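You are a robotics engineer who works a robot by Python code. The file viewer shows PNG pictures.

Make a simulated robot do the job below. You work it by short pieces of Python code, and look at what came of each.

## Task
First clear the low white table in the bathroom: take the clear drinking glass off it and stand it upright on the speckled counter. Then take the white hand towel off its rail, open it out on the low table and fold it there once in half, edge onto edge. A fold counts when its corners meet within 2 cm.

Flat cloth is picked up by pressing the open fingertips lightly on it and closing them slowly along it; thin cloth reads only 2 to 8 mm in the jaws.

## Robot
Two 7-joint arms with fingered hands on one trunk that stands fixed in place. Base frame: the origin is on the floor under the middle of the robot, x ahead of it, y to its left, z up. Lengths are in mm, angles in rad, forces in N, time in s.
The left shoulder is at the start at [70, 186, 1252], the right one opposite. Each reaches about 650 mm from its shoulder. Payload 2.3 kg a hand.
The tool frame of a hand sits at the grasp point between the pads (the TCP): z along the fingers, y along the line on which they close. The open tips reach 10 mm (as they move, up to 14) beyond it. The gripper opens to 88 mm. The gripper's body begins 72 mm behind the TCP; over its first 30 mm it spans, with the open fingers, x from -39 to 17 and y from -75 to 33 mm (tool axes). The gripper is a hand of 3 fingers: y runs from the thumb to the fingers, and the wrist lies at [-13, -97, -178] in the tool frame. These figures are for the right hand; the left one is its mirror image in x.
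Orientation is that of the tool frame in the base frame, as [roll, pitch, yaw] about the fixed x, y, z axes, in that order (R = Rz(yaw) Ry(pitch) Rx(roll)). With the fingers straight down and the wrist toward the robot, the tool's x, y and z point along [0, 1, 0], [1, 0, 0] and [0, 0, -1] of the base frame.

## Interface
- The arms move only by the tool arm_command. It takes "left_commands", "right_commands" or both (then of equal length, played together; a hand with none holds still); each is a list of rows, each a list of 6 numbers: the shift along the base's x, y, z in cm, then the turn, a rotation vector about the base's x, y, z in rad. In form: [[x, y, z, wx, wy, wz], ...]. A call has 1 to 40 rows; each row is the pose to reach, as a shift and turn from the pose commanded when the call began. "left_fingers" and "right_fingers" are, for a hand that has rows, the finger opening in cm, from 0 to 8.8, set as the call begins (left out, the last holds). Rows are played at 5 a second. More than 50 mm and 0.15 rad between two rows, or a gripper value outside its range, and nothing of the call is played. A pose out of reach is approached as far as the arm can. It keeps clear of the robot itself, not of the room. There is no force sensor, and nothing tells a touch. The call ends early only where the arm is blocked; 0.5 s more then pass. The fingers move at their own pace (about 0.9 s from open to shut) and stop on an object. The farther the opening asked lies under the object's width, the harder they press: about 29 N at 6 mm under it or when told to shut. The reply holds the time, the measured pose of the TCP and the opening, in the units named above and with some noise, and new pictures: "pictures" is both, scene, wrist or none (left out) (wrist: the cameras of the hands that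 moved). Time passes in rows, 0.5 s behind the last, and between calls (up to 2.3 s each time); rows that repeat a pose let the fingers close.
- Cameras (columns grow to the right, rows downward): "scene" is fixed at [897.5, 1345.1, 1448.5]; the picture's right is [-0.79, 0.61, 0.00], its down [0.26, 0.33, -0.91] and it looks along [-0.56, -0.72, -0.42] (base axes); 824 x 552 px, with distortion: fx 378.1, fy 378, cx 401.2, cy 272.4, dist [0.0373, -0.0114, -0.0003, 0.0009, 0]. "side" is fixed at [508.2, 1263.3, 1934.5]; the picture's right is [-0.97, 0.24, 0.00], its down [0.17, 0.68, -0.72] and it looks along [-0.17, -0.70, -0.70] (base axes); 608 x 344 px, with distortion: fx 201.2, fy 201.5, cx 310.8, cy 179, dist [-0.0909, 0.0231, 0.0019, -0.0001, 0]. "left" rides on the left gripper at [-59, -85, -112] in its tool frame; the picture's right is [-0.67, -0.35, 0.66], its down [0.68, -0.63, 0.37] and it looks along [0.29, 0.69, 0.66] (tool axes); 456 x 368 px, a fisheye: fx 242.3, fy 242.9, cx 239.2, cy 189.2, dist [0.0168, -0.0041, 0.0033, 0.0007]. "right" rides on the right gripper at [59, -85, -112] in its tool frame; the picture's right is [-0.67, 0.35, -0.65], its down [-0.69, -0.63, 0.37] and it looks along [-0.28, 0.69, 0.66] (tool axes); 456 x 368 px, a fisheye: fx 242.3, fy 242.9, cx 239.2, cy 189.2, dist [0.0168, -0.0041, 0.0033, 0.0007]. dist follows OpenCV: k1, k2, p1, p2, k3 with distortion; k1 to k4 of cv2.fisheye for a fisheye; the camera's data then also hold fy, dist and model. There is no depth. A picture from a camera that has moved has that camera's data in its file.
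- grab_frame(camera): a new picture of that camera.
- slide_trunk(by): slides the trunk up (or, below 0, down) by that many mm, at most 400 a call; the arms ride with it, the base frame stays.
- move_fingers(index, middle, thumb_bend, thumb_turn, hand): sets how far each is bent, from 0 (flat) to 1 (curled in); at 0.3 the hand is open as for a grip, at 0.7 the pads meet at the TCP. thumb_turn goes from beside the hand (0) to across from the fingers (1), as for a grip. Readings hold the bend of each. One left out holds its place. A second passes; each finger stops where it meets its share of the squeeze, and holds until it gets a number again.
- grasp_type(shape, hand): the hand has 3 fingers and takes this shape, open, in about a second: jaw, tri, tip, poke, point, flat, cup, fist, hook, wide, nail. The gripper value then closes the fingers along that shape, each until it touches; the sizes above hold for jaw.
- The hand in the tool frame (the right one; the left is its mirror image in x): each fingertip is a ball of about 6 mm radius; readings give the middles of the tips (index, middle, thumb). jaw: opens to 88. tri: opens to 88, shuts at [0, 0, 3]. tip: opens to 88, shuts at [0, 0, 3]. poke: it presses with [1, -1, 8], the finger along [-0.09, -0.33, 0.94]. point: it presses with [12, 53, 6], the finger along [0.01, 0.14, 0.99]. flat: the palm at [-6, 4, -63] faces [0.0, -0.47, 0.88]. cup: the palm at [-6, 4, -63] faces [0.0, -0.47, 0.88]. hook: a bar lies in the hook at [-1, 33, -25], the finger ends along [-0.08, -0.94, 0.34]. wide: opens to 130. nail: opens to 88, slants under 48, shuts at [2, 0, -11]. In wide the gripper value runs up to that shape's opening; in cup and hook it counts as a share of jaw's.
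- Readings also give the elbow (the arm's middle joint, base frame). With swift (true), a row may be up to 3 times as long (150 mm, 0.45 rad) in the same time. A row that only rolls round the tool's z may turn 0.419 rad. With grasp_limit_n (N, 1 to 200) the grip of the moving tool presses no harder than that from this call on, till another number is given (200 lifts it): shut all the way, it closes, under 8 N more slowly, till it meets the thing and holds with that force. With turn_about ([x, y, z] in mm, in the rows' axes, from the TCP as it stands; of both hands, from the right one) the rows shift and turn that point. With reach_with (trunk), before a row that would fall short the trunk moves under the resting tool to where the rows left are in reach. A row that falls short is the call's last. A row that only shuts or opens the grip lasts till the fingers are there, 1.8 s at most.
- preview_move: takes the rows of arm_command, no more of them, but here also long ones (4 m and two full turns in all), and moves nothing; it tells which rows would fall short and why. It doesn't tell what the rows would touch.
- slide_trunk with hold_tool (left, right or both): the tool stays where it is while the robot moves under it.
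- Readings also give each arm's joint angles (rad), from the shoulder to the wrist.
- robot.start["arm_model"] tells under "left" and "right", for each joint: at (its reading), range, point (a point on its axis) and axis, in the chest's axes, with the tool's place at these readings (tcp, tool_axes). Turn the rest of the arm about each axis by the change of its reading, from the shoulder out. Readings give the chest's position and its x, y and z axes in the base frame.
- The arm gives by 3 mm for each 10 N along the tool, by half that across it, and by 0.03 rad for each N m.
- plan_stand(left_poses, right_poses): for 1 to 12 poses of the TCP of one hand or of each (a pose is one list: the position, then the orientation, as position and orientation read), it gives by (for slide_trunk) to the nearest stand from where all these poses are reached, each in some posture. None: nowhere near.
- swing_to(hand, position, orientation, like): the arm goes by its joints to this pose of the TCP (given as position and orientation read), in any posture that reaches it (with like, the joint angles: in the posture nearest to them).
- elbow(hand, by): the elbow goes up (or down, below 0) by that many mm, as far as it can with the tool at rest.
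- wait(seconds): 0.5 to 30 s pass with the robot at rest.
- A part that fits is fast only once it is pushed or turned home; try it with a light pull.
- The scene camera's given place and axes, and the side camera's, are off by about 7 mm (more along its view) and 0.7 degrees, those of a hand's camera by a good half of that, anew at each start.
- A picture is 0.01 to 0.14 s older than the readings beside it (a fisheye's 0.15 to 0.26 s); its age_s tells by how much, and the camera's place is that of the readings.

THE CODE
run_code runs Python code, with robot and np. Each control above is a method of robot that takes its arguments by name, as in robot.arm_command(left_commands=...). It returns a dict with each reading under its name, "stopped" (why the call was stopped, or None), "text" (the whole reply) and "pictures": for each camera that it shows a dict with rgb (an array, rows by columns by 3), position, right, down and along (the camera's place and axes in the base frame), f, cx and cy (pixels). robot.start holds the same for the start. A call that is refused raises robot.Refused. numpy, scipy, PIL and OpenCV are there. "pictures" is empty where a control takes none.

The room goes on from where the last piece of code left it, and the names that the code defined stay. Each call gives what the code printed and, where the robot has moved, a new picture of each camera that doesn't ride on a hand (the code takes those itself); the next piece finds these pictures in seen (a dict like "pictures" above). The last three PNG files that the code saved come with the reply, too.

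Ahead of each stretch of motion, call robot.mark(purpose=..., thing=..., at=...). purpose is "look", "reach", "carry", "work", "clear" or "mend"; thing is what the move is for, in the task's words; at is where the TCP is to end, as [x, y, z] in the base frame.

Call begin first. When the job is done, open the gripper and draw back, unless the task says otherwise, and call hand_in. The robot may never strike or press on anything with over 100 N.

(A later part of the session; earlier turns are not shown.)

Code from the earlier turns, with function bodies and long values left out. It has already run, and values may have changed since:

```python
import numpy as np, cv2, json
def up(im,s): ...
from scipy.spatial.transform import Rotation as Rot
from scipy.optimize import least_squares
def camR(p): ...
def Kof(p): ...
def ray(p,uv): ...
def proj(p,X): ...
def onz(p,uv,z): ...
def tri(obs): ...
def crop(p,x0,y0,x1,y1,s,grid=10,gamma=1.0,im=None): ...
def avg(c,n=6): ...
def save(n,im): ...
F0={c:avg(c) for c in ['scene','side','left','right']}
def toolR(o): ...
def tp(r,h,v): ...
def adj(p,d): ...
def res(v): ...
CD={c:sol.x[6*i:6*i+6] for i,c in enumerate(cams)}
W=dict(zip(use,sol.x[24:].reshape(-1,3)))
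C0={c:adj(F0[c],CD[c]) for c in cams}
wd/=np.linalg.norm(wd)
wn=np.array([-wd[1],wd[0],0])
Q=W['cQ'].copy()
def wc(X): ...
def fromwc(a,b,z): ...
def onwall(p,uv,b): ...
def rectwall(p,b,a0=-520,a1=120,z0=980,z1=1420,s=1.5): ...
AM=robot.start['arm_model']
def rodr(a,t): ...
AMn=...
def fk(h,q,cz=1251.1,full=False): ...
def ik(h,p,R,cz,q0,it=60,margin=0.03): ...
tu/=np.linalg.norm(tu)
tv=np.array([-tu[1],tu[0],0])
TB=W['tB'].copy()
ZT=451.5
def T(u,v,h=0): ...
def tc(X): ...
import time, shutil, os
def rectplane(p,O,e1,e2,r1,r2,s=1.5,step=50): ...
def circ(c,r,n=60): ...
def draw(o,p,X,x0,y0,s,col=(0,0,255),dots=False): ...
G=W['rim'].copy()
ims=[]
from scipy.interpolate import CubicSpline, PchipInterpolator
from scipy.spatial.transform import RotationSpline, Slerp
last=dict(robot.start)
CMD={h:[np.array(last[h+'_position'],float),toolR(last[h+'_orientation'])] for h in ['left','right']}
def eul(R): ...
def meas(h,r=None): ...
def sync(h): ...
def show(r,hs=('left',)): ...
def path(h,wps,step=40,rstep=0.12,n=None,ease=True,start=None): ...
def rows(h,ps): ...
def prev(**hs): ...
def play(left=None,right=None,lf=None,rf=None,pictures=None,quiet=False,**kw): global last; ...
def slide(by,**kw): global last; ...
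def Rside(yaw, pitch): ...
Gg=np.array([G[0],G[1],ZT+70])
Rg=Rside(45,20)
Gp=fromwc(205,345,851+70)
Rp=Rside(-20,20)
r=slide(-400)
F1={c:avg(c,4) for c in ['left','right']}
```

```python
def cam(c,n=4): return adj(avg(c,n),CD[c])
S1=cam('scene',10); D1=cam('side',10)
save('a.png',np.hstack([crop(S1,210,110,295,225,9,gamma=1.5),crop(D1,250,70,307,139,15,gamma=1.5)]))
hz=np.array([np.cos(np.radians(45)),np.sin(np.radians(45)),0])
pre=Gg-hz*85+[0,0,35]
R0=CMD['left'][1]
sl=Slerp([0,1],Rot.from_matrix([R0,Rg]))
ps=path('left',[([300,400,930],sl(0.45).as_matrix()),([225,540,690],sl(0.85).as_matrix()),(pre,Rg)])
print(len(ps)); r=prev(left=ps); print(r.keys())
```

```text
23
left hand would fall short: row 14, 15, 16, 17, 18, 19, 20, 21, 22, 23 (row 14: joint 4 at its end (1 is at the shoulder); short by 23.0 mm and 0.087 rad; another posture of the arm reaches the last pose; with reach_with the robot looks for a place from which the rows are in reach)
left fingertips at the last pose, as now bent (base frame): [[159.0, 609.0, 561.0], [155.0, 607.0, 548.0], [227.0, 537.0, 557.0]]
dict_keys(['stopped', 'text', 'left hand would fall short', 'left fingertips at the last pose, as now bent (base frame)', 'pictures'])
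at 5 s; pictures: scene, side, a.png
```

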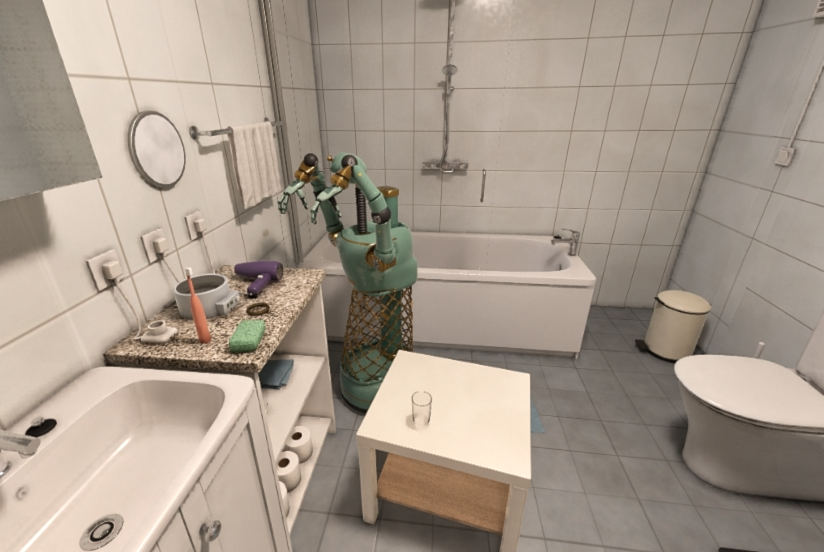

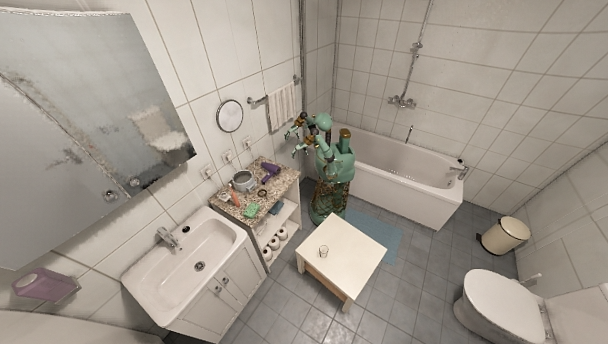

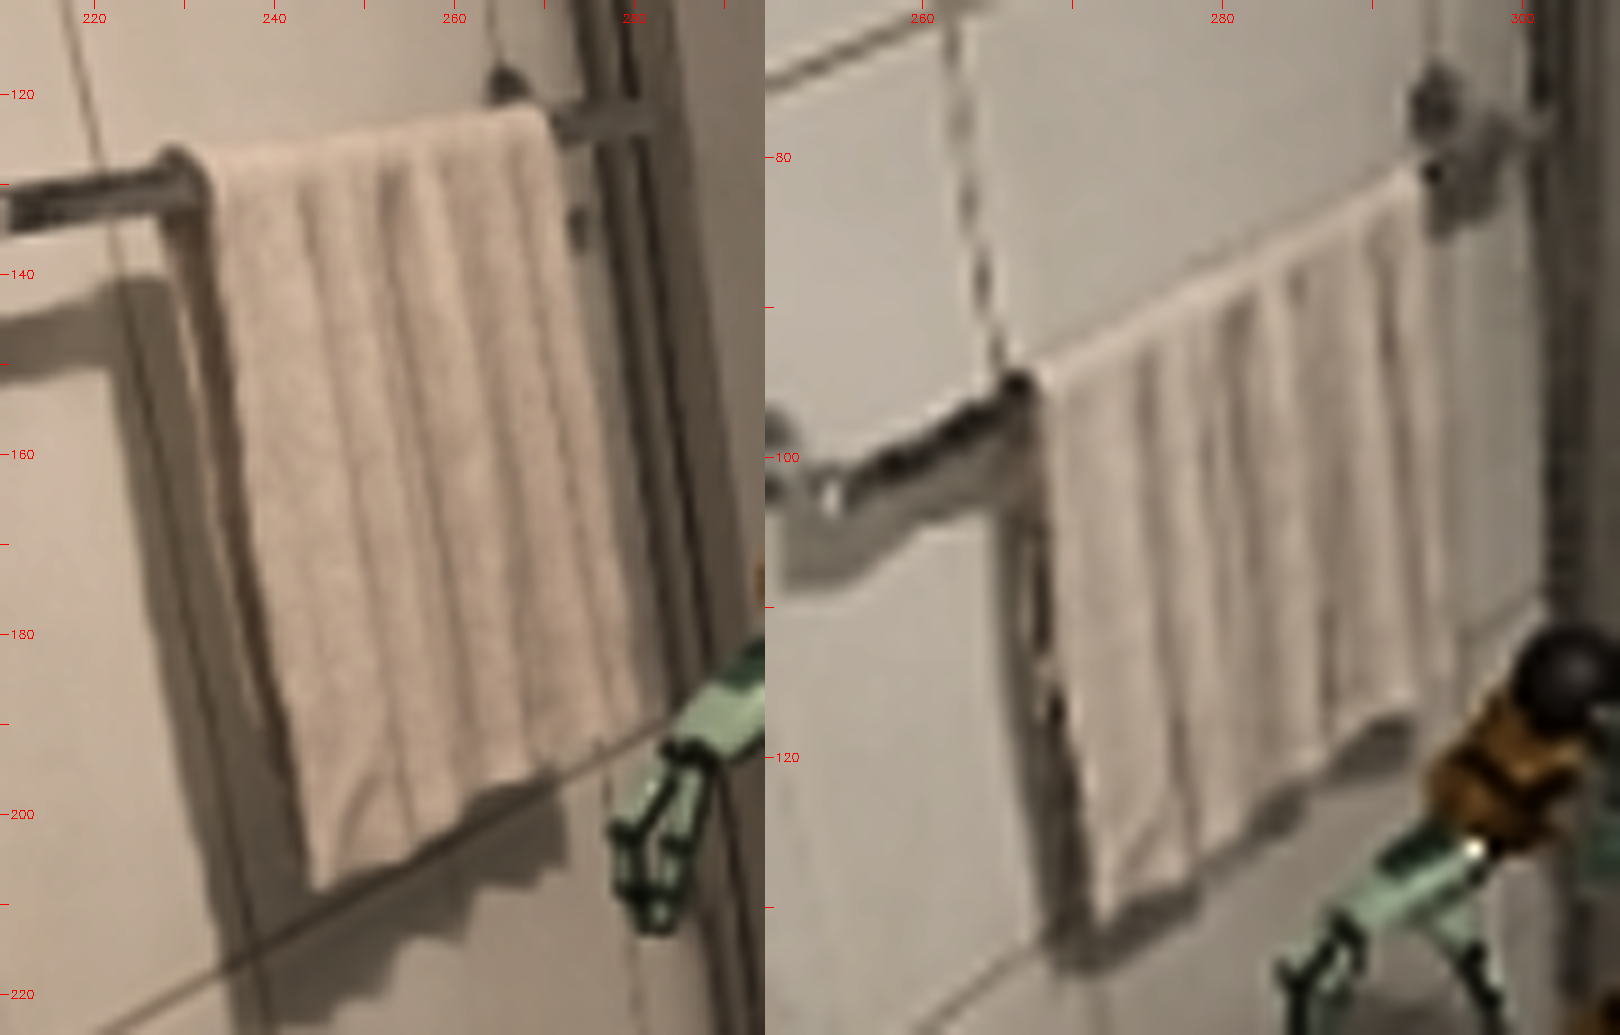

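```python
def track(h,ps,cz=None,q=None,every=2):
    cz=cz or last['chest position'][2]; q=np.array(last[h+'_joint angles'] if q is None else q)
    for i,(p,R) in enumerate(ps):
        q,e,a=ik(h,p,R,cz,q); _,_,P,_=fk(h,q,cz,True)
        if i%every==0 or i==len(ps)-1: print(i+1,p.round(0),q.round(2).tolist(),'e %.0f %.2f'%(e,a),'elb',P[3].round(0),'wr',P[5].round(0),'d %.0f'%np.linalg.norm(P[5]-P[1]))
    return q
ps=path('left',[([335,470,990],sl(0.35).as_matrix()),([260,610,780],sl(0.75).as_matrix()),(pre,Rg)])
print(len(ps)); r=prev(left=ps); track('left',ps)
```

```text
24
left hand would fall short: row 18, 19, 20, 21, 22, 23, 24 (row 18: joint 2, 5 at its end (1 is at the shoulder); short by 13.0 mm and 0.052 rad; another posture of the arm reaches the last pose; with reach_with the robot looks for a place from which the rows are in reach)
left fingertips at the last pose, as now bent (base frame): [[159.0, 609.0, 561.0], [155.0, 607.0, 548.0], [227.0, 537.0, 557.0]]
1 [ 318.  209. 1073.] [2.93, 0.45, 1.17, 0.82, -1.08, -1.95, 0.37] e 0 0.00 elb [ 123.  266. 1063.] wr [ 216.  220. 1248.] d 422
3 [ 328.  286. 1060.] [2.94, 0.73, 1.26, 1.04, -1.33, -1.9, 0.45] e 0 0.00 elb [ 114.  322. 1034.] wr [ 206.  286. 1222.] d 405
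5 [ 333.  361. 1040.] [2.94, 0.99, 1.31, 1.2, -1.56, -1.84, 0.49] e 0 0.00 elb [105. 365. 994.] wr [ 194.  347. 1186.] d 389
7 [ 335.  430. 1013.] [2.94, 1.24, 1.34, 1.35, -1.78, -1.76, 0.55] e 0 0.00 elb [ 95. 395. 947.] wr [ 182.  396. 1141.] d 373
9 [335. 482. 982.] [2.94, 1.46, 1.34, 1.5, -1.97, -1.67, 0.66] e 0 0.00 elb [ 85. 411. 900.] wr [ 174.  425. 1092.] d 353
11 [325. 528. 943.] [2.94, 1.7, 1.34, 1.66, -2.17, -1.58, 0.77] e 0 0.00 elb [ 74. 416. 846.] wr [ 164.  446. 1036.] d 331
13 [305. 569. 894.] [2.93, 1.96, 1.34, 1.79, -2.36, -1.46, 0.86] e 0 0.00 elb [ 62. 406. 788.] wr [151. 462. 972.] d 311
15 [282. 599. 839.] [2.93, 2.23, 1.31, 1.89, -2.56, -1.3, 0.98] e 0 0.00 elb [ 50. 380. 733.] wr [141. 468. 904.] d 295
17 [260. 610. 780.] [2.94, 2.5, 1.26, 1.98, -2.79, -1.14, 1.14] e 0 0.00 elb [ 43. 340. 686.] wr [138. 458. 835.] d 281
19 [237. 607. 707.] [2.43, 2.54, 1.19, 1.93, -2.83, -0.88, 1.78] e 12 0.13 elb [-38. 334. 715.] wr [120. 460. 782.] d 288
21 [215. 596. 633.] [2.42, 2.54, 1.06, 1.88, -2.83, -1.02, 2.01] e 17 0.35 elb [-38. 333. 714.] wr [130. 459. 751.] d 298
23 [197. 578. 569.] [2.37, 2.54, 0.94, 1.81, -2.83, -1.06, 2.27] e 23 0.49 elb [-43. 332. 717.] wr [130. 455. 716.] d 308
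24 [193. 574. 556.] [2.36, 2.54, 0.91, 1.8, -2.83, -1.06, 2.33] e 24 0.51 elb [-44. 331. 717.] wr [129. 454. 709.] d 311
at 5 s; pictures: scene, side
```

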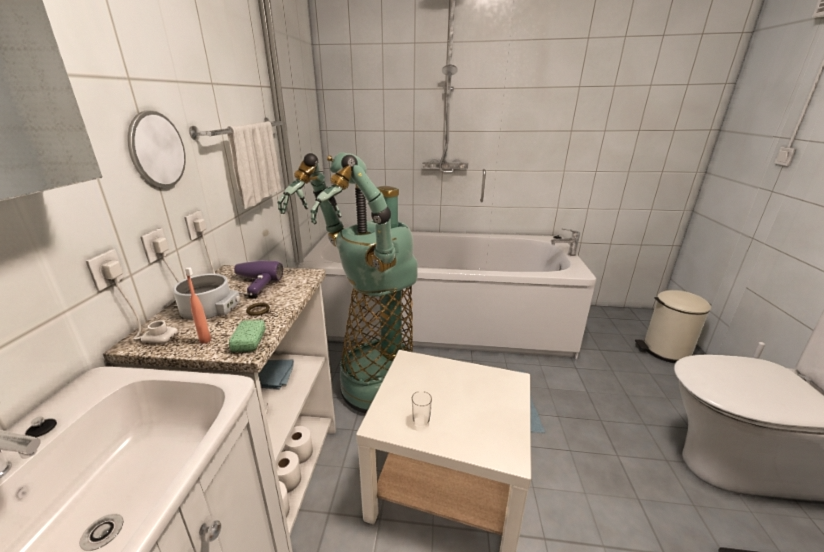

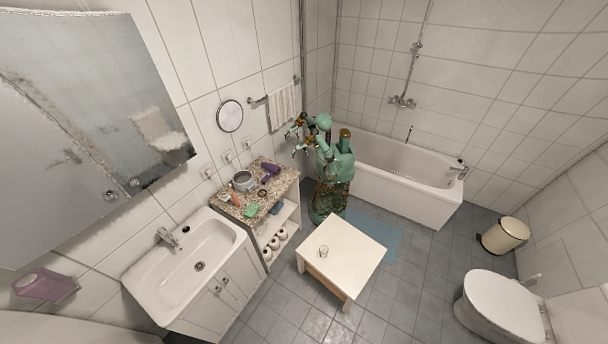

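```python
def ikopt(h,p,R,cz,qref,w=None,q0=None,margin=0.08):
    m=AMn[h]; lo=m['rng'][:,0]+margin; hi=m['rng'][:,1]-margin; w=np.ones(7) if w is None else np.array(w)
    def f(q):
        pp,RR=fk(h,q,cz); return np.r_[(pp-p)/2,Rot.from_matrix(RR@R.T).as_rotvec()*100,0.3*w*(q-qref)]
    s=least_squares(f,np.clip(qref if q0 is None else q0,lo+1e-3,hi-1e-3),bounds=(lo,hi)); pp,RR=fk(h,s.x,cz)
    return s.x,np.linalg.norm(pp-p),Rot.from_matrix(RR@R.T).magnitude()
qn=np.array([0.8,0.6,0.3,1.4,0.8,-0.8,0.3])
for pit in (20,35,45):
  for yaw in (10,25,40):
    q,e,a=ikopt('left',Gg,Rside(yaw,pit),854,qn); print('glass',pit,yaw,q.round(2).tolist(),round(e,1),round(a,3),fk('left',q,854,True)[2][3].round(0))
  for yaw in (-45,-25,-5):
    q,e,a=ikopt('left',Gp,Rside(yaw,pit),854,qn); print('   counter',pit,yaw,q.round(2).tolist(),round(e,1),round(a,3),fk('left',q,854,True)[2][3].round(0))
```

```text
glass 20 10 [2.78, 2.35, 0.34, 0.67, 0.64, -0.39, -1.35] 0.0 0.0 [ 37. 354. 701.]
glass 20 25 [0.44, 1.24, 1.24, 0.98, 2.78, -0.98, -1.81] 0.0 0.0 [105. 395. 765.]
glass 20 40 [1.04, 0.97, 0.25, 1.05, 0.38, 1.02, 1.45] 0.0 0.0 [176. 371. 768.]
   counter 20 -45 [2.89, 0.99, 0.47, 2.03, 0.94, 0.55, -0.47] 0.0 0.0 [124. 371. 980.]
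   counter 20 -25 [2.89, 0.65, 0.47, 2.12, 0.89, 0.92, 0.05] 0.0 0.0 [ 137.  316. 1031.]
   counter 20 -5 [2.89, 0.15, 0.39, 2.0, 1.27, 1.02, 0.31] 0.0 0.0 [ 148.  211. 1069.]
glass 35 10 [1.07, 1.13, 0.03, 1.0, 2.71, -0.88, -1.37] 0.0 0.0 [145. 393. 787.]
glass 35 25 [-0.37, 1.34, 2.49, 1.16, 2.78, -0.71, -2.44] 1.9 0.023 [ 64. 406. 786.]
glass 35 40 [0.47, 0.21, -1.59, 1.21, 2.78, -0.36, 1.05] 0.0 0.0 [171. 256. 659.]
   counter 35 -45 [2.89, 0.83, 0.53, 1.86, 1.49, 0.66, -1.01] 0.0 0.0 [ 130.  347. 1007.]
   counter 35 -25 [2.89, 0.57, 0.54, 1.91, 1.37, 0.92, -0.47] 0.0 0.0 [ 139.  300. 1042.]
   counter 35 -5 [2.88, 0.15, 0.41, 1.78, 1.66, 1.02, -0.23] 0.0 0.0 [ 148.  211. 1069.]
glass 45 10 [1.25, 0.96, -0.41, 1.1, 2.78, -0.8, -1.22] 0.0 0.0 [181. 379. 795.]
glass 45 25 [1.11, 0.57, -0.94, 1.17, 2.78, -0.58, -0.34] 8.8 0.116 [228. 326. 762.]
glass 45 40 [0.86, 0.3, -1.23, 1.23, 2.71, -0.37, 0.41] 0.0 0.0 [227. 274. 710.]
   counter 45 -45 [2.75, 0.81, 0.76, 1.72, 1.61, 0.92, -1.25] 0.0 0.0 [ 150.  341. 1004.]
   counter 45 -25 [2.87, 0.47, 0.54, 1.74, 1.65, 0.97, -0.79] 0.0 0.0 [ 146.  279. 1050.]
   counter 45 -5 [2.77, 0.25, 0.59, 1.58, 1.73, 1.25, -0.53] 0.0 0.0 [ 170.  231. 1056.]
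at 5 s; pictures: none, as the robot has not moved
```

```python
def jpath(h,qs,cz=None,step=42,rstep=0.125,jstep=0.2,end=None,n=None):
    cz=cz or last['chest position'][2]; qs=np.array(qs,float)
    s=np.r_[0,np.cumsum(np.linalg.norm(np.diff(qs,axis=0),axis=1))]; f=PchipInterpolator(s,qs,axis=0)
    ss=np.linspace(0,s[-1],300); Qs=f(ss); PR=[fk(h,q,cz) for q in Qs]
    P=np.array([a for a,b in PR]); RR=Rot.from_matrix([b for a,b in PR])
    d=np.maximum.reduce([np.linalg.norm(np.diff(P,axis=0),axis=1)/step,(RR[1:]*RR[:-1].inv()).magnitude()/rstep,np.abs(np.diff(Qs,axis=0)).max(1)/jstep])
    cum=np.r_[0,np.cumsum(d)]; N=n or int(np.ceil(cum[-1]+1.5)); v=np.ones(N); v[0]=.5; v[-1]=.35; v[-2]=.75
    tt=np.cumsum(v)/v.sum(); si=np.interp(tt*cum[-1],cum,ss)
    e0=CMD[h][0]-P[0]; r0=Rot.from_matrix(CMD[h][1]@PR[0][1].T).as_rotvec()
    e1=np.zeros(3) if end is None else end[0]-P[-1]; r1=np.zeros(3) if end is None else Rot.from_matrix(end[1]@PR[-1][1].T).as_rotvec()
    out=[]
    for t,x in zip(tt,si):
        p,R=fk(h,f(x),cz); out.append((p+e0*(1-t)+e1*t,Rot.from_rotvec(r0*(1-t)+r1*t).as_matrix()@R))
    return out
Rg=Rside(38,22); hz=np.array([np.cos(np.radians(38)),np.sin(np.radians(38)),0]); pre=Gg-hz*85+[0,0,40]
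qref=np.array([0.5,0.7,0.2,1.6,0.3,0.7,1.4])
qpre,e,a=ikopt('left',pre,Rg,854,qref); print(qpre.round(2).tolist(),e,a)
qg,e,a=ikopt('left',Gg,Rg,854,qpre); print(qg.round(2).tolist(),e,a)
q0=np.array(last['left_joint angles'])
qm=np.array([1.55,0.95,0.45,1.5,-0.35,-0.9,0.95])
ps=jpath('left',[q0,qm,qpre],end=(pre,Rg))
print(len(ps)); r=prev(left=ps); track('left',ps)
print([wc(p)[1:].round(0).tolist() for p,R in ps[::2]])
```

```text
[1.37, 0.88, -0.3, 1.71, 0.31, 1.35, 1.87] 0.003672052034750786 1.1541088522848198e-05
[1.1, 0.81, -0.11, 1.09, 0.5, 0.92, 1.67] 0.0046179724377351005 1.1103355878033797e-05
40
every row is in reach
left fingertips at the last pose, as now bent (base frame): [[157.0, 620.0, 566.0], [153.0, 618.0, 553.0], [216.0, 541.0, 562.0]]
1 [ 328.  193. 1060.] [2.89, 0.38, 1.08, 0.77, -0.96, -1.93, 0.35] e 0 0.00 elb [ 134.  252. 1065.] wr [ 242.  208. 1242.] d 425
3 [371. 203. 989.] [2.69, 0.47, 1.04, 0.85, -0.91, -1.87, 0.4] e 0 0.00 elb [ 174.  271. 1041.] wr [ 325.  231. 1185.] d 420
5 [394. 210. 909.] [2.48, 0.55, 1.0, 0.94, -0.86, -1.8, 0.46] e 0 0.00 elb [ 205.  290. 1008.] wr [ 390.  254. 1107.] d 413
7 [397. 214. 827.] [2.28, 0.64, 0.95, 1.03, -0.8, -1.72, 0.52] e 0 0.00 elb [226. 308. 971.] wr [ 431.  275. 1017.] d 406
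9 [381. 214. 748.] [2.09, 0.73, 0.9, 1.12, -0.74, -1.62, 0.59] e 0 0.00 elb [236. 325. 932.] wr [446. 295. 922.] d 397
11 [352. 211. 678.] [1.9, 0.81, 0.84, 1.21, -0.68, -1.51, 0.67] e 0 0.00 elb [236. 340. 896.] wr [437. 312. 832.] d 388
13 [315. 206. 620.] [1.74, 0.89, 0.79, 1.3, -0.62, -1.38, 0.76] e 0 0.00 elb [228. 353. 865.] wr [408. 326. 755.] d 379
15 [279. 201. 572.] [1.6, 0.95, 0.73, 1.38, -0.57, -1.23, 0.86] e 0 0.00 elb [216. 363. 841.] wr [368. 336. 695.] d 369
17 [250. 199. 532.] [1.49, 1.0, 0.68, 1.44, -0.53, -1.06, 0.98] e 0 0.00 elb [204. 371. 825.] wr [326. 343. 654.] d 361
19 [238. 205. 497.] [1.42, 1.03, 0.62, 1.49, -0.51, -0.87, 1.12] e 0 0.00 elb [195. 376. 817.] wr [294. 347. 631.] d 354
21 [231. 222. 465.] [1.39, 1.05, 0.55, 1.54, -0.51, -0.67, 1.28] e 0 0.00 elb [189. 379. 813.] wr [266. 351. 617.] d 349
23 [223. 249. 436.] [1.39, 1.05, 0.44, 1.57, -0.53, -0.46, 1.46] e 0 0.00 elb [186. 380. 812.] wr [239. 355. 608.] d 344
25 [213. 285. 413.] [1.41, 1.02, 0.28, 1.61, -0.53, -0.23, 1.64] e 0 0.00 elb [191. 377. 812.] wr [215. 360. 602.] d 339
27 [202. 330. 399.] [1.42, 0.93, 0.09, 1.63, -0.47, 0.01, 1.8] e 0 0.00 elb [203. 369. 811.] wr [194. 365. 599.] d 335
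29 [192. 380. 397.] [1.4, 0.83, -0.07, 1.66, -0.32, 0.24, 1.91] e 0 0.00 elb [217. 356. 806.] wr [174. 370. 599.] d 332
31 [182. 432. 407.] [1.36, 0.75, -0.19, 1.68, -0.14, 0.45, 1.96] e 0 0.00 elb [226. 346. 799.] wr [157. 375. 600.] d 329
33 [176. 481. 429.] [1.32, 0.71, -0.27, 1.69, 0.04, 0.65, 1.99] e 0 0.00 elb [230. 340. 792.] wr [142. 381. 603.] d 326
35 [174. 525. 464.] [1.3, 0.7, -0.32, 1.7, 0.2, 0.84, 2.0] e 0 0.00 elb [229. 338. 788.] wr [130. 387. 606.] d 325
37 [177. 559. 508.] [1.29, 0.7, -0.36, 1.71, 0.32, 1.05, 2.02] e 0 0.00 elb [227. 340. 787.] wr [120. 394. 611.] d 324
39 [185. 579. 552.] [1.28, 0.71, -0.39, 1.71, 0.4, 1.24, 2.04] e 0 0.00 elb [225. 343. 787.] wr [113. 400. 615.] d 323
40 [186. 582. 562.] [1.28, 0.72, -0.4, 1.71, 0.41, 1.28, 2.05] e 0 0.00 elb [225. 343. 787.] wr [112. 401. 616.] d 323
[[453.0, 1060.0], [430.0, 989.0], [419.0, 909.0], [419.0, 827.0], [431.0, 748.0], [449.0, 678.0], [472.0, 620.0], [494.0, 572.0], [513.0, 532.0], [526.0, 497.0], [543.0, 465.0], [568.0, 436.0], [600.0, 413.0], [639.0, 399.0], [682.0, 397.0], [725.0, 407.0], [764.0, 429.0], [796.0, 464.0], [818.0, 508.0], [826.0, 552.0]]
at 5 s; pictures: scene, side
```

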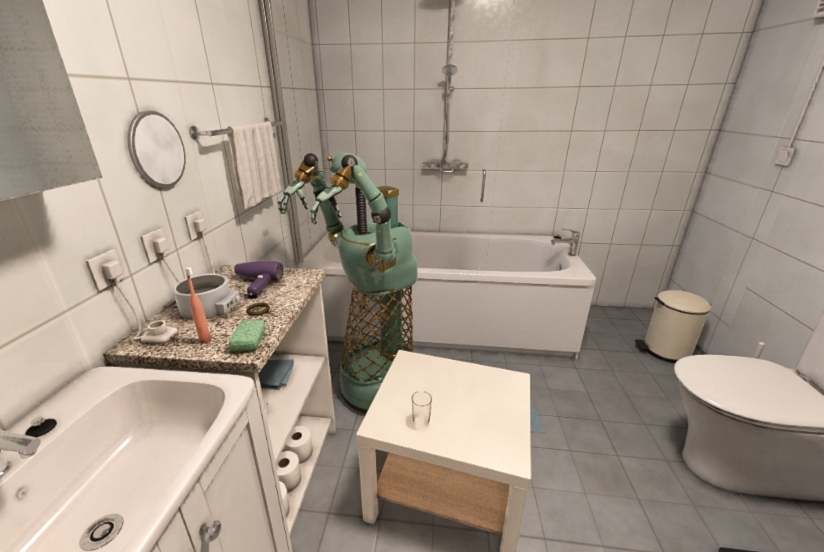

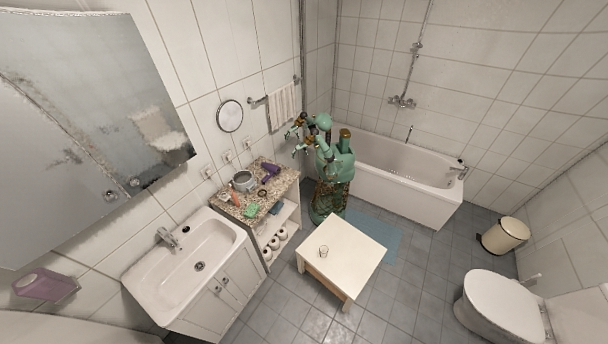

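```python
def boxd(P,lo,hi):
    d=np.maximum(np.array(lo)-P,P-np.array(hi)); return np.linalg.norm(np.maximum(d,0),axis=-1)+np.minimum(d.max(-1),0)
EXTRA=[]
def clear(P,cz,body=True):
    w=wc(P); t=tc(P)
    ds=[boxd(t,[0,0,-451],[476,546,0]),boxd(w,[0,0,0],[1400,420,855]),boxd(w,[70,0,0],[470,285,960]),boxd(w,[470,0,0],[560,260,1075]),w[:,1],boxd(w,[-620,0,1330],[20,80,1358])]
    for c,r,z in EXTRA: ds.append(np.maximum(np.linalg.norm(P[:,:2]-c[:2],axis=1)-r,P[:,2]-z))
    if body: ds.append(np.maximum(np.hypot(P[:,0],P[:,1])-150,P[:,2]-cz-70)); ds.append(np.maximum(np.hypot(P[:,0]-30,P[:,1])-85,P[:,2]-cz-450))
    return np.min(ds,0)
HP=np.array([[0,52,0],[0,-50,0],[0,0,0],[5,35,-55],[10,-20,-80],[13,-55,-122],[13,-97,-178],[-59,-85,-112]],float); HR=np.array([12,10,10,22,32,48,35,20.])
def armpts(h,q,cz):
    p,R,P,A=fk(h,q,cz,True); hp=HP*([1,1,1] if h=='left' else [-1,1,1])
    return np.vstack([p+hp@R.T,P[3],(P[3]+P[5])/2]),np.r_[HR,40,35],p,R
def plan(h,q0,goal,qend,cz=None,N=9,mids=None,cl=35,wend=0.05,extra=None,wp=1.0):
    cz=cz or last['chest position'][2]; m=AMn[h]; lo=m['rng'][:,0]+0.1; hi=m['rng'][:,1]-0.1
    q0=np.array(q0,float); qs=[q0]+[np.array(x,float) for x in (mids or [])]+[np.array(qend,float)]
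    init=np.array([np.interp(np.linspace(0,1,N+1),np.linspace(0,1,len(qs)),np.array(qs)[:,j]) for j in range(7)]).T[1:]
    init=np.clip(init,lo+1e-3,hi-1e-3); a0=armpts(h,q0,cz); cache={}
    def ap(q):
        k=q.tobytes()
        if k not in cache:
            if len(cache)>3000: cache.clear()
            X,r,p,R=armpts(h,q,cz); cache[k]=(p,R,clear(X,cz)-r)
        return cache[k]
    c0=np.minimum(clear(a0[0],cz)-a0[1],cl)
    def f(x):
        Qs=np.vstack([q0,x.reshape(N,7)]); A=[ap(q) for q in Qs]; P=np.array([a[0] for a in A]); RR=Rot.from_matrix([a[1] for a in A])
        r=[np.diff(Qs,axis=0).ravel()*0.6,np.diff(Qs,2,axis=0).ravel()*0.8,wp*np.diff(P,axis=0).ravel()/110,wp*np.diff(P,2,axis=0).ravel()/110,(RR[1:]*RR[:-1].inv()).as_rotvec().ravel()*1.2]
        for i in range(1,N): r.append(np.maximum((cl if 1<i<N-1 else np.minimum(c0,cl/2) if i==1 else cl/2)-A[i][2],0)/8)
        r+= [(P[-1]-goal[0])/1,Rot.from_matrix(A[-1][1]@goal[1].T).as_rotvec()*100,wend*(Qs[-1]-qend)]
        if extra: r.append(extra(Qs,P,RR))
        return np.concatenate(r)
    s=least_squares(f,init.ravel(),bounds=(np.tile(lo,N),np.tile(hi,N)),max_nfev=60)
    return np.vstack([q0,s.x.reshape(N,7)])
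def check(h,ps,cz=None,q=None,every=2):
    cz=cz or last['chest position'][2]; q=np.array(last[h+'_joint angles'] if q is None else q); mn=1e9
    for i,(p,R) in enumerate(ps):
        q,e,a=ik(h,p,R,cz,q); X,r,_,_=armpts(h,q,cz); c=clear(X,cz)-r; mn=min(mn,c.min())
        if every and (i%every==0 or i==len(ps)-1): print(i+1,p.round(0),q.round(2).tolist(),'e %.0f %.2f'%(e,a),'elb',X[-2].round(0),'clear %.0f (%d)'%(c.min(),c.argmin()))
    print('min clear',round(mn)); return q
EXTRA=[(G,34,556)]
t0=time.time()
Qs=plan('left',q0,(pre,Rg),[0.6,0.6,-0.1,1.7,0.3,0.9,1.6],mids=[[1.7,1.2,0.6,1.6,-0.3,-0.7,0.9]])
print(time.time()-t0); print(Qs.round(2).tolist())
ps=jpath('left',Qs,end=(pre,Rg)); print(len(ps)); prev(left=ps); check('left',ps)
```

```text
2.8714849948883057
[[2.96, 0.35, 1.09, 0.74, -0.96, -1.96, 0.34], [2.82, 0.67, 1.11, 1.08, -0.74, -1.9, 0.59], [2.67, 0.91, 1.01, 1.39, -0.58, -1.88, 0.8], [2.5, 1.04, 0.69, 1.71, -0.52, -1.74, 0.92], [2.26, 1.09, 0.3, 1.86, -0.57, -1.51, 0.99], [1.97, 1.06, -0.03, 1.85, -0.57, -1.17, 1.06], [1.78, 0.98, -0.34, 1.87, -0.41, -0.71, 1.19], [1.74, 0.81, -0.62, 2.06, -0.12, -0.1, 1.44], [1.63, 0.71, -0.6, 2.14, 0.12, 0.68, 1.71], [1.29, 0.72, -0.4, 1.71, 0.41, 1.28, 2.05]]
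47
Traceback (most recent call last):
  File "code14", line 46, in <module>
    ps=jpath('left',Qs,end=(pre,Rg)); print(len(ps)); prev(left=ps); check('left',ps)
                                                      ~~~~^^^^^^^^^
  File "code9", line 37, in prev
    r=robot.preview_move(**{h+'_commands':rows(h,ps) for h,ps in hs.items()}); print(r['text']); return r
Refused: the rows must be a list of 1 to 40 entries
at 5 s; pictures: none, as the robot has not moved
```

```python
check('left',ps,every=4)
Rg=Rside(35,32); hz=np.array([np.cos(np.radians(35)),np.sin(np.radians(35)),0]); pre=Gg-hz*72+[0,0,60]
Qs=plan('left',q0,(pre,Rg),[1.0,0.7,-0.1,1.6,0.4,0.9,1.6],mids=[[2.2,1.2,0.6,1.6,-0.3,-0.9,0.9]],wp=2.0)
print(Qs.round(2).tolist())
ps=jpath('left',Qs,end=(pre,Rg),jstep=0.25,step=45,rstep=0.135); print(len(ps)); check('left',ps,every=3)
if len(ps)<=40: prev(left=ps)
```

```text
1 [ 317.  190. 1067.] [2.93, 0.41, 1.1, 0.79, -0.94, -1.94, 0.37] e 0 0.00 elb [ 126.  257. 1065.] clear 101 (8)
5 [312. 193. 986.] [2.77, 0.73, 1.09, 1.14, -0.7, -1.89, 0.62] e 0 0.00 elb [ 146.  323. 1023.] clear 100 (0)
9 [286. 199. 893.] [2.61, 0.95, 0.96, 1.46, -0.56, -1.86, 0.82] e 0 0.00 elb [157. 360. 977.] clear 28 (0)
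13 [249. 199. 788.] [2.39, 1.08, 0.75, 1.72, -0.56, -1.75, 0.97] e 0 0.00 elb [166. 380. 932.] clear 36 (7)
17 [187. 208. 684.] [2.11, 1.19, 0.5, 1.84, -0.65, -1.58, 1.09] e 0 0.00 elb [163. 394. 887.] clear 43 (7)
21 [111. 231. 593.] [1.88, 1.29, 0.26, 1.83, -0.8, -1.35, 1.26] e 0 0.00 elb [143. 404. 854.] clear 92 (0)
25 [ 44. 267. 536.] [2.1, 1.45, -0.2, 1.85, -1.04, -1.14, 1.61] e 0 0.00 elb [102. 414. 847.] clear 50 (0)
29 [ 15. 318. 512.] [2.15, 1.21, -0.58, 1.95, -1.06, -0.66, 1.95] e 0 0.00 elb [139. 404. 876.] clear 38 (0)
33 [ 25. 375. 497.] [1.64, 0.7, -0.63, 2.08, -1.32, 0.12, 2.79] e 0 0.00 elb [238. 343. 848.] clear 25 (0)
37 [ 68. 445. 498.] [1.29, 0.3, -0.76, 2.13, -0.54, 0.66, 2.67] e 0 0.00 elb [271. 269. 779.] clear 31 (0)
41 [107. 515. 525.] [1.11, 0.22, -0.79, 2.07, 0.01, 0.84, 2.7] e 0 0.00 elb [260. 251. 742.] clear 62 (0)
45 [171. 571. 553.] [0.94, 0.2, -0.82, 1.8, 0.52, 0.91, 2.69] e 0 0.00 elb [240. 249. 712.] clear 60 (2)
47 [186. 582. 562.] [0.9, 0.21, -0.82, 1.71, 0.66, 0.93, 2.67] e 0 0.00 elb [234. 251. 706.] clear 41 (2)
min clear 14
[[2.96, 0.35, 1.09, 0.74, -0.96, -1.96, 0.34], [2.84, 0.88, 1.38, 1.26, -1.09, -1.89, 0.56], [2.64, 1.38, 1.63, 1.66, -1.2, -1.75, 0.66], [2.37, 1.85, 1.78, 1.94, -1.26, -1.48, 0.66], [2.04, 2.24, 1.75, 2.09, -1.28, -1.04, 0.62], [1.72, 2.47, 1.53, 2.15, -1.27, -0.45, 0.59], [1.52, 2.47, 1.14, 2.13, -1.23, 0.26, 0.61], [1.52, 2.22, 0.72, 2.0, -1.08, 0.95, 0.71], [1.74, 1.86, 0.23, 1.8, -0.7, 1.43, 0.95], [2.12, 1.2, -0.64, 1.82, 0.01, 1.18, 1.34]]
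26
1 [ 315.  201. 1063.] [2.93, 0.47, 1.15, 0.87, -0.99, -1.94, 0.39] e 0 0.00 elb [ 123.  271. 1061.] clear 108 (8)
4 [315. 271. 982.] [2.94, 1.18, 1.24, 1.52, -1.09, -1.72, 0.59] e 0 0.00 elb [ 99. 389. 958.] clear 132 (0)
7 [311. 335. 906.] [2.94, 1.81, 1.33, 1.91, -1.35, -1.63, 0.69] e 0 0.00 elb [ 69. 414. 822.] clear 123 (0)
10 [303. 395. 833.] [2.91, 2.28, 1.41, 2.09, -1.63, -1.57, 0.68] e 0 0.00 elb [ 43. 374. 725.] clear 173 (0)
13 [296. 445. 764.] [2.18, 2.54, 1.36, 2.14, -1.62, -0.69, 0.74] e 0 0.00 elb [-70. 335. 749.] clear 152 (8)
16 [269. 488. 719.] [1.87, 2.54, 1.11, 2.04, -2.83, -0.07, 2.1] e 12 0.06 elb [-95. 333. 793.] clear 139 (5)
19 [239. 531. 655.] [2.1, 2.54, 0.96, 1.73, -2.83, -0.05, 2.13] e 36 0.24 elb [-76. 332. 753.] clear 89 (4)
22 [231. 548. 595.] [2.22, 2.54, 0.87, 1.65, -2.83, -0.28, 2.25] e 39 0.33 elb [-62. 331. 734.] clear 28 (0)
25 [202. 583. 575.] [2.23, 2.54, 0.93, 1.74, -2.83, -0.73, 2.2] e 20 0.23 elb [-61. 331. 734.] clear 21 (2)
26 [194. 593. 582.] [2.23, 2.54, 0.96, 1.75, -2.83, -0.79, 2.19] e 19 0.22 elb [-62. 332. 735.] clear 27 (2)
min clear 3
left hand would fall short: row 15, 16, 17, 18, 19, 20, 21, 22, 23, 24, 25, 26 (row 15: joint 2 at its end (1 is at the shoulder); short by 7.0 mm and 0.035 rad; another posture of the arm reaches the last pose; with reach_with the robot looks for a place from which the rows are in reach)
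left fingertips at the last pose, as now bent (base frame): [[167.0, 633.0, 586.0], [162.0, 630.0, 573.0], [222.0, 550.0, 582.0]]
at 5 s; pictures: scene, side
```

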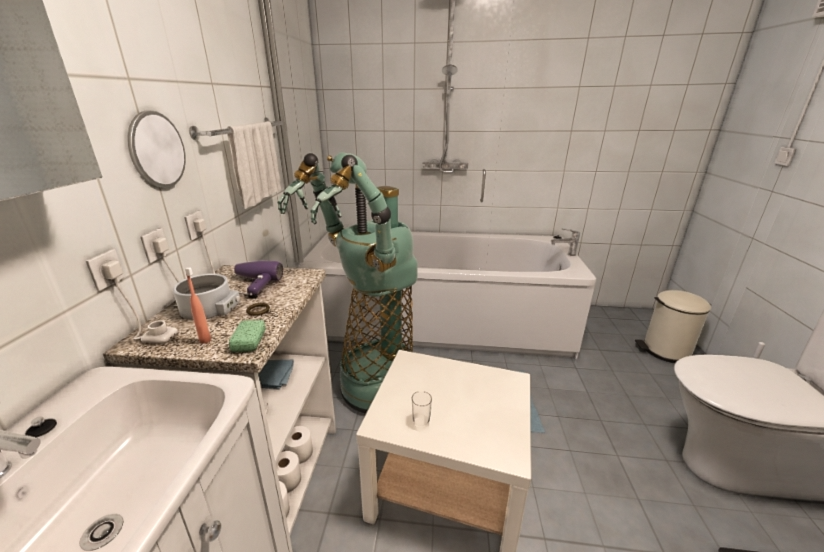

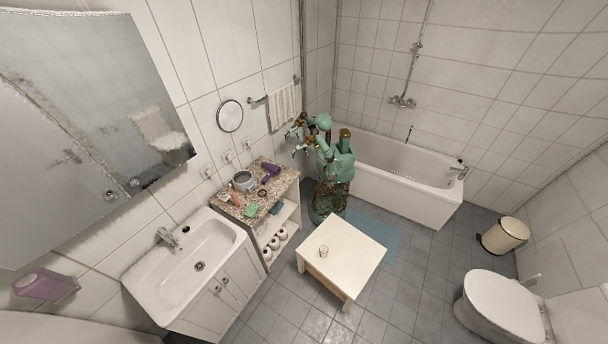

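```python
def wr2tcp(h,w,R): return np.array(w,float)-R@np.array([13 if h=='left' else -13,-97,-178])
Rg=Rside(35,28); hz=np.array([np.cos(np.radians(35)),np.sin(np.radians(35)),0]); pre=Gg-hz*75+[0,0,50]
sl=Slerp([0,1],Rot.from_matrix([R0,Rg]))
for f1,f2,w1,w2 in [(0.35,0.75,[330,290,1060],[290,370,800]),(0.5,0.9,[320,300,1060],[290,380,800]),(0.25,0.7,[330,290,1080],[320,370,820])]:
    Ra,Rb=sl(f1).as_matrix(),sl(f2).as_matrix()
    ps=path('left',[(wr2tcp('left',w1,Ra),Ra),(wr2tcp('left',w2,Rb),Rb),(pre,Rg)])
    print(len(ps)); prev(left=ps); qq=check('left',ps,every=3)
```

```text
24
left hand would fall short: row 16, 17, 18, 19, 20, 21, 22, 23, 24 (row 16: joint 5 at its end (1 is at the shoulder); short by 29.0 mm and 0.105 rad; another posture of the arm reaches the last pose; with reach_with the robot looks for a place from which the rows are in reach)
left fingertips at the last pose, as now bent (base frame): [[165.0, 631.0, 576.0], [160.0, 629.0, 563.0], [219.0, 548.0, 572.0]]
1 [ 331.  198. 1068.] [2.94, 0.41, 1.07, 0.83, -1.0, -1.87, 0.38] e 0 0.00 elb [ 125.  258. 1065.] clear 101 (8)
4 [ 423.  253. 1016.] [2.85, 0.62, 0.93, 1.15, -1.2, -1.48, 0.67] e 0 0.00 elb [ 139.  304. 1039.] clear 123 (0)
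7 [479. 315. 951.] [2.81, 0.81, 0.72, 1.45, -1.52, -1.15, 1.14] e 0 0.00 elb [ 141.  340. 1009.] clear 74 (1)
10 [476. 382. 876.] [2.89, 1.07, 0.47, 1.79, -2.03, -1.08, 1.74] e 0 0.00 elb [120. 381. 965.] clear 41 (1)
13 [452. 452. 790.] [2.9, 1.43, 0.26, 1.95, -2.58, -1.2, 2.16] e 0 0.00 elb [101. 412. 886.] clear 69 (7)
16 [416. 509. 711.] [0.32, 1.64, 2.54, 1.89, -2.83, -1.19, 2.66] e 4 0.05 elb [ 88. 415. 862.] clear 119 (7)
19 [334. 555. 640.] [1.05, 1.71, 1.58, 1.85, -2.83, -1.16, 2.97] e 13 0.17 elb [ 63. 416. 859.] clear 86 (2)
22 [231. 583. 588.] [1.64, 2.0, 0.97, 1.82, -2.83, -1.01, 2.97] e 23 0.29 elb [ -6. 402. 836.] clear 33 (0)
24 [192. 591. 572.] [1.68, 2.11, 0.92, 1.79, -2.83, -0.91, 2.97] e 25 0.32 elb [-30. 391. 829.] clear 25 (2)
min clear 25
26
left hand would fall short: row 19, 20, 21, 22, 23, 24, 25, 26 (row 19: joint 5 at its end (1 is at the shoulder); short by 34.0 mm and 0.07 rad; another posture of the arm reaches the last pose; with reach_with the robot looks for a place from which the rows are in reach)
left fingertips at the last pose, as now bent (base frame): [[165.0, 631.0, 576.0], [160.0, 629.0, 563.0], [219.0, 548.0, 572.0]]
1 [ 331.  199. 1074.] [2.93, 0.38, 1.07, 0.77, -1.0, -1.89, 0.36] e 0 0.00 elb [ 126.  252. 1067.] clear 103 (8)
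4 [ 407.  254. 1050.] [2.88, 0.54, 0.94, 0.99, -1.18, -1.57, 0.63] e 0 0.00 elb [ 135.  288. 1050.] clear 128 (8)
7 [ 456.  310. 1010.] [2.89, 0.71, 0.77, 1.28, -1.42, -1.29, 1.05] e 0 0.00 elb [ 132.  322. 1028.] clear 134 (1)
10 [475. 369. 961.] [2.92, 0.85, 0.57, 1.54, -1.76, -1.16, 1.58] e 0 0.00 elb [ 124.  350. 1006.] clear 88 (1)
13 [463. 435. 890.] [2.93, 1.11, 0.41, 1.79, -2.21, -1.23, 2.1] e 0 0.00 elb [114. 386. 958.] clear 72 (1)
16 [429. 501. 799.] [2.94, 1.5, 0.24, 1.91, -2.68, -1.37, 2.43] e 0 0.00 elb [ 97. 414. 872.] clear 106 (7)
19 [380. 548. 710.] [0.42, 1.64, 2.38, 1.86, -2.83, -1.34, 2.97] e 2 0.03 elb [ 85. 415. 862.] clear 146 (2)
22 [295. 577. 634.] [1.64, 1.83, 1.07, 1.84, -2.83, -1.17, 2.97] e 15 0.19 elb [ 31. 412. 840.] clear 77 (0)
25 [204. 590. 578.] [1.68, 2.08, 0.93, 1.8, -2.83, -0.95, 2.97] e 24 0.30 elb [-24. 394. 830.] clear 28 (0)
26 [192. 591. 572.] [1.68, 2.11, 0.92, 1.79, -2.83, -0.91, 2.97] e 25 0.32 elb [-30. 391. 829.] clear 25 (2)
min clear 25
25
left hand would fall short: row 18, 19, 20, 21, 22, 23, 24, 25 (row 18: joint 5, 7 at its end (1 is at the shoulder); short by 31.0 mm and 0.07 rad; another posture of the arm reaches the last pose; with reach_with the robot looks for a place from which the rows are in reach)
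left fingertips at the last pose, as now bent (base frame): [[165.0, 631.0, 576.0], [160.0, 629.0, 563.0], [219.0, 548.0, 572.0]]
1 [ 331.  198. 1066.] [2.94, 0.42, 1.08, 0.85, -1.0, -1.87, 0.38] e 0 0.00 elb [ 125.  260. 1065.] clear 101 (8)
4 [ 421.  249. 1007.] [2.83, 0.63, 0.95, 1.16, -1.18, -1.49, 0.61] e 0 0.00 elb [ 143.  306. 1036.] clear 115 (0)
7 [473. 316. 932.] [2.8, 0.88, 0.74, 1.49, -1.51, -1.15, 1.02] e 0 0.00 elb [139. 352. 998.] clear 61 (1)
10 [471. 382. 862.] [2.88, 1.16, 0.51, 1.81, -2.02, -1.08, 1.58] e 0 0.00 elb [116. 391. 948.] clear 50 (1)
13 [466. 447. 793.] [2.77, 1.38, 0.38, 1.87, -2.51, -1.11, 2.05] e 0 0.00 elb [108. 409. 894.] clear 62 (7)
16 [455. 502. 723.] [2.41, 1.35, 0.36, 1.76, -2.8, -1.11, 2.72] e 0 0.00 elb [125. 407. 884.] clear 87 (7)
19 [373. 549. 652.] [2.94, 1.49, -0.31, 1.76, -2.83, -1.16, 2.97] e 10 0.12 elb [ 94. 415. 861.] clear 98 (0)
22 [268. 577. 602.] [1.6, 1.88, 1.01, 1.82, -2.83, -1.07, 2.97] e 20 0.25 elb [ 20. 410. 840.] clear 48 (0)
25 [192. 591. 572.] [1.68, 2.11, 0.92, 1.79, -2.83, -0.91, 2.97] e 25 0.32 elb [-30. 391. 829.] clear 25 (2)
min clear 25
at 5 s; pictures: scene, side
```

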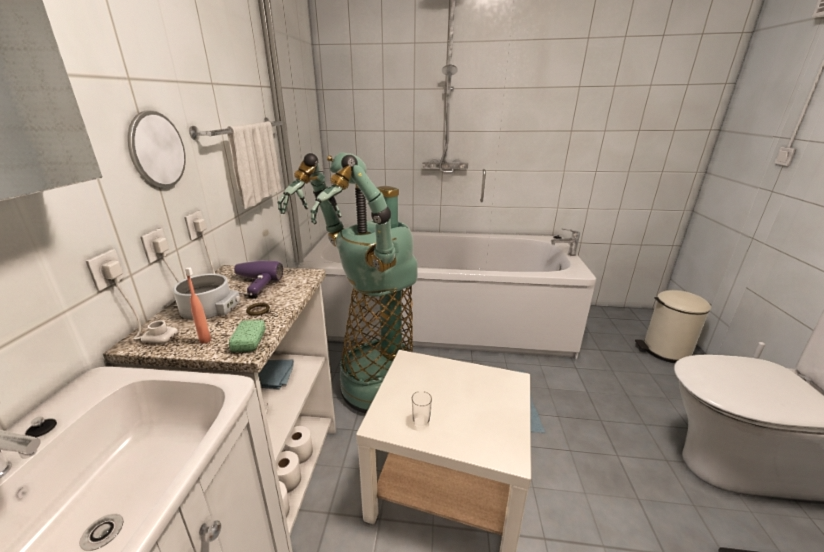

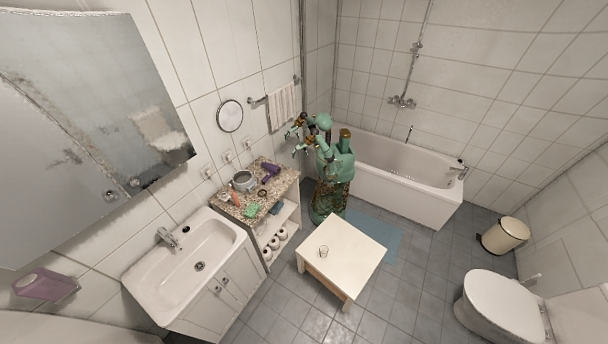

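```python
for yaw,pit in [(5,45),(-5,50),(15,45)]:
    Rg=Rside(yaw,pit); pre=Gg-Rg[:,2]*95
    sl=Slerp([0,1],Rot.from_matrix([R0,Rg]))
    ps=path('left',[([300,430,900],sl(0.4).as_matrix()),(pre+[10,-25,110],sl(0.85).as_matrix()),(pre,Rg),(Gg,Rg)])
    print(yaw,pit,len(ps)); prev(left=ps); qq=check('left',ps,every=3)
```

```text
5 45 22
every row is in reach
left fingertips at the last pose, as now bent (base frame): [[252.0, 681.0, 525.0], [242.0, 681.0, 514.0], [256.0, 582.0, 522.0]]
1 [ 315.  206. 1066.] [2.93, 0.5, 1.23, 0.92, -1.1, -1.95, 0.44] e 0 0.00 elb [ 123.  275. 1059.] clear 112 (8)
4 [ 312.  304. 1002.] [2.94, 1.04, 1.32, 1.48, -1.38, -1.92, 0.7] e 0 0.00 elb [103. 371. 986.] clear 167 (7)
7 [304. 396. 930.] [2.94, 1.49, 1.34, 1.76, -1.68, -1.93, 0.73] e 0 0.00 elb [ 83. 412. 892.] clear 187 (0)
10 [282. 480. 854.] [2.94, 1.92, 1.4, 1.86, -2.0, -1.88, 0.63] e 0 0.00 elb [ 63. 409. 798.] clear 221 (8)
13 [231. 554. 780.] [2.93, 2.24, 1.55, 1.8, -2.23, -1.74, 0.45] e 0 0.00 elb [ 45. 379. 732.] clear 192 (8)
16 [194. 607. 685.] [2.94, 2.5, 1.58, 1.64, -2.37, -1.42, 0.41] e 0 0.00 elb [ 36. 341. 688.] clear 116 (1)
19 [191. 630. 572.] [2.94, 2.54, 1.45, 1.16, -2.31, -0.97, 0.35] e 14 0.06 elb [ 38. 335. 682.] clear 18 (2)
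22 [253. 634. 522.] [2.83, 2.47, 0.89, 1.02, -2.25, -0.45, 0.75] e 0 0.00 elb [ 33. 342. 690.] clear -44 (2)
min clear -44
-5 50 22
every row is in reach
left fingertips at the last pose, as now bent (base frame): [[260.0, 680.0, 524.0], [250.0, 682.0, 514.0], [248.0, 582.0, 522.0]]
1 [ 315.  206. 1065.] [2.93, 0.49, 1.22, 0.91, -1.1, -1.95, 0.44] e 0 0.00 elb [ 123.  275. 1059.] clear 111 (8)
4 [ 312.  303. 1001.] [2.94, 1.02, 1.3, 1.46, -1.36, -1.92, 0.67] e 0 0.00 elb [104. 370. 988.] clear 166 (0)
7 [304. 395. 930.] [2.94, 1.47, 1.33, 1.7, -1.64, -1.94, 0.67] e 0 0.00 elb [ 85. 411. 897.] clear 183 (0)
10 [283. 482. 856.] [2.94, 1.86, 1.38, 1.75, -1.96, -1.89, 0.53] e 0 0.00 elb [ 66. 412. 811.] clear 216 (8)
13 [236. 561. 784.] [2.93, 2.13, 1.53, 1.62, -2.19, -1.77, 0.32] e 0 0.00 elb [ 50. 393. 755.] clear 206 (8)
16 [201. 619. 691.] [2.94, 2.34, 1.58, 1.42, -2.32, -1.47, 0.24] e 0 0.00 elb [ 42. 367. 715.] clear 122 (1)
19 [196. 639. 578.] [2.94, 2.49, 1.46, 1.13, -2.28, -1.04, 0.19] e 0 0.00 elb [ 39. 343. 689.] clear 14 (2)
22 [253. 634. 522.] [2.94, 2.41, 1.0, 0.86, -2.05, -0.63, 0.26] e 0 0.00 elb [ 51. 354. 698.] clear -44 (2)
min clear -44
15 45 22
every row is in reach
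left fingertips at the last pose, as now bent (base frame): [[243.0, 680.0, 525.0], [234.0, 679.0, 514.0], [265.0, 584.0, 522.0]]
1 [ 315.  207. 1066.] [2.93, 0.5, 1.23, 0.92, -1.11, -1.95, 0.44] e 0 0.00 elb [ 123.  275. 1059.] clear 112 (8)
4 [ 312.  305. 1002.] [2.94, 1.03, 1.32, 1.49, -1.4, -1.93, 0.72] e 0 0.00 elb [103. 371. 986.] clear 166 (7)
7 [304. 397. 931.] [2.94, 1.5, 1.35, 1.8, -1.72, -1.94, 0.78] e 0 0.00 elb [ 83. 412. 891.] clear 190 (0)
10 [283. 477. 855.] [2.93, 1.93, 1.38, 1.96, -2.07, -1.9, 0.73] e 0 0.00 elb [ 63. 408. 795.] clear 222 (8)
13 [231. 548. 777.] [2.92, 2.31, 1.51, 1.96, -2.33, -1.74, 0.61] e 0 0.00 elb [ 42. 371. 720.] clear 183 (8)
16 [197. 596. 686.] [2.94, 2.54, 1.51, 1.79, -2.51, -1.44, 0.64] e 8 0.04 elb [ 37. 335. 682.] clear 122 (1)
19 [192. 620. 573.] [2.33, 2.54, 0.98, 1.54, -2.64, -0.58, 1.6] e 0 0.00 elb [-49. 332. 722.] clear 18 (2)
22 [253. 634. 522.] [2.74, 2.44, 0.72, 1.16, -2.83, -0.47, 1.61] e 0 0.00 elb [ 22. 345. 695.] clear -44 (2)
min clear -44
at 5 s; pictures: scene, side
```

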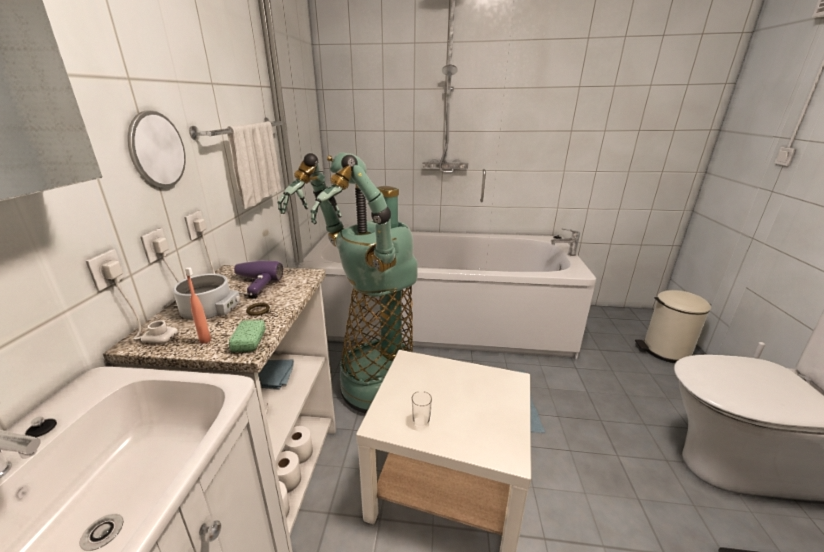

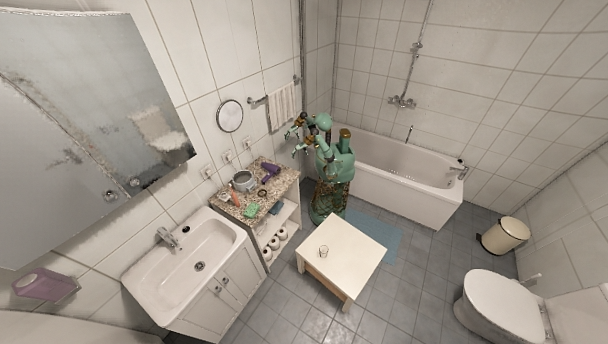

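```python
Rg=Rside(0,46); pre=Gg-Rg[:,2]*100
sl=Slerp([0,1],Rot.from_matrix([R0,Rg]))
ps=path('left',[([295,430,900],sl(0.4).as_matrix()),(pre+[15,-35,120],sl(0.85).as_matrix()),(pre,Rg)])
r=prev(left=ps)
if 'every row' in r['text']:
    robot.mark(purpose='reach',thing='clear drinking glass',at=list(map(float,Gg)))
    play(left=ps)
    L2=cam('left'); o=crop(L2,0,0,456,368,3)
    draw(o,L2,circ(G,33.5),0,0,3); draw(o,L2,circ([G[0],G[1],ZT],27),0,0,3)
    for v in last['left_fingertips']: draw(o,L2,tp(last,'left',v),0,0,3,(255,0,0),True)
    draw(o,L2,np.array([T(u,0) for u in range(0,477,17)]+[T(476,v) for v in range(0,547,13)]+[T(u,546) for u in range(476,-1,-17)]),0,0,3)
    save('a.png',o)
```

```text
every row is in reach
left fingertips at the last pose, as now bent (base frame): [[186.0, 681.0, 596.0], [177.0, 682.0, 586.0], [182.0, 582.0, 594.0]]
left p [180.8 631.1 594.7] err [-3.1 -2.8  1.3] rot err 0.004 w 87.5 q [2.512, 2.541, 1.286, 1.346, -2.011, -0.778, 0.578] elbow [-29.8, 333.2, 706.6]
t 10.4 chest [1.2, 2.3, 852.4] stopped None
at 10 s; pictures: scene, side, a.png
```

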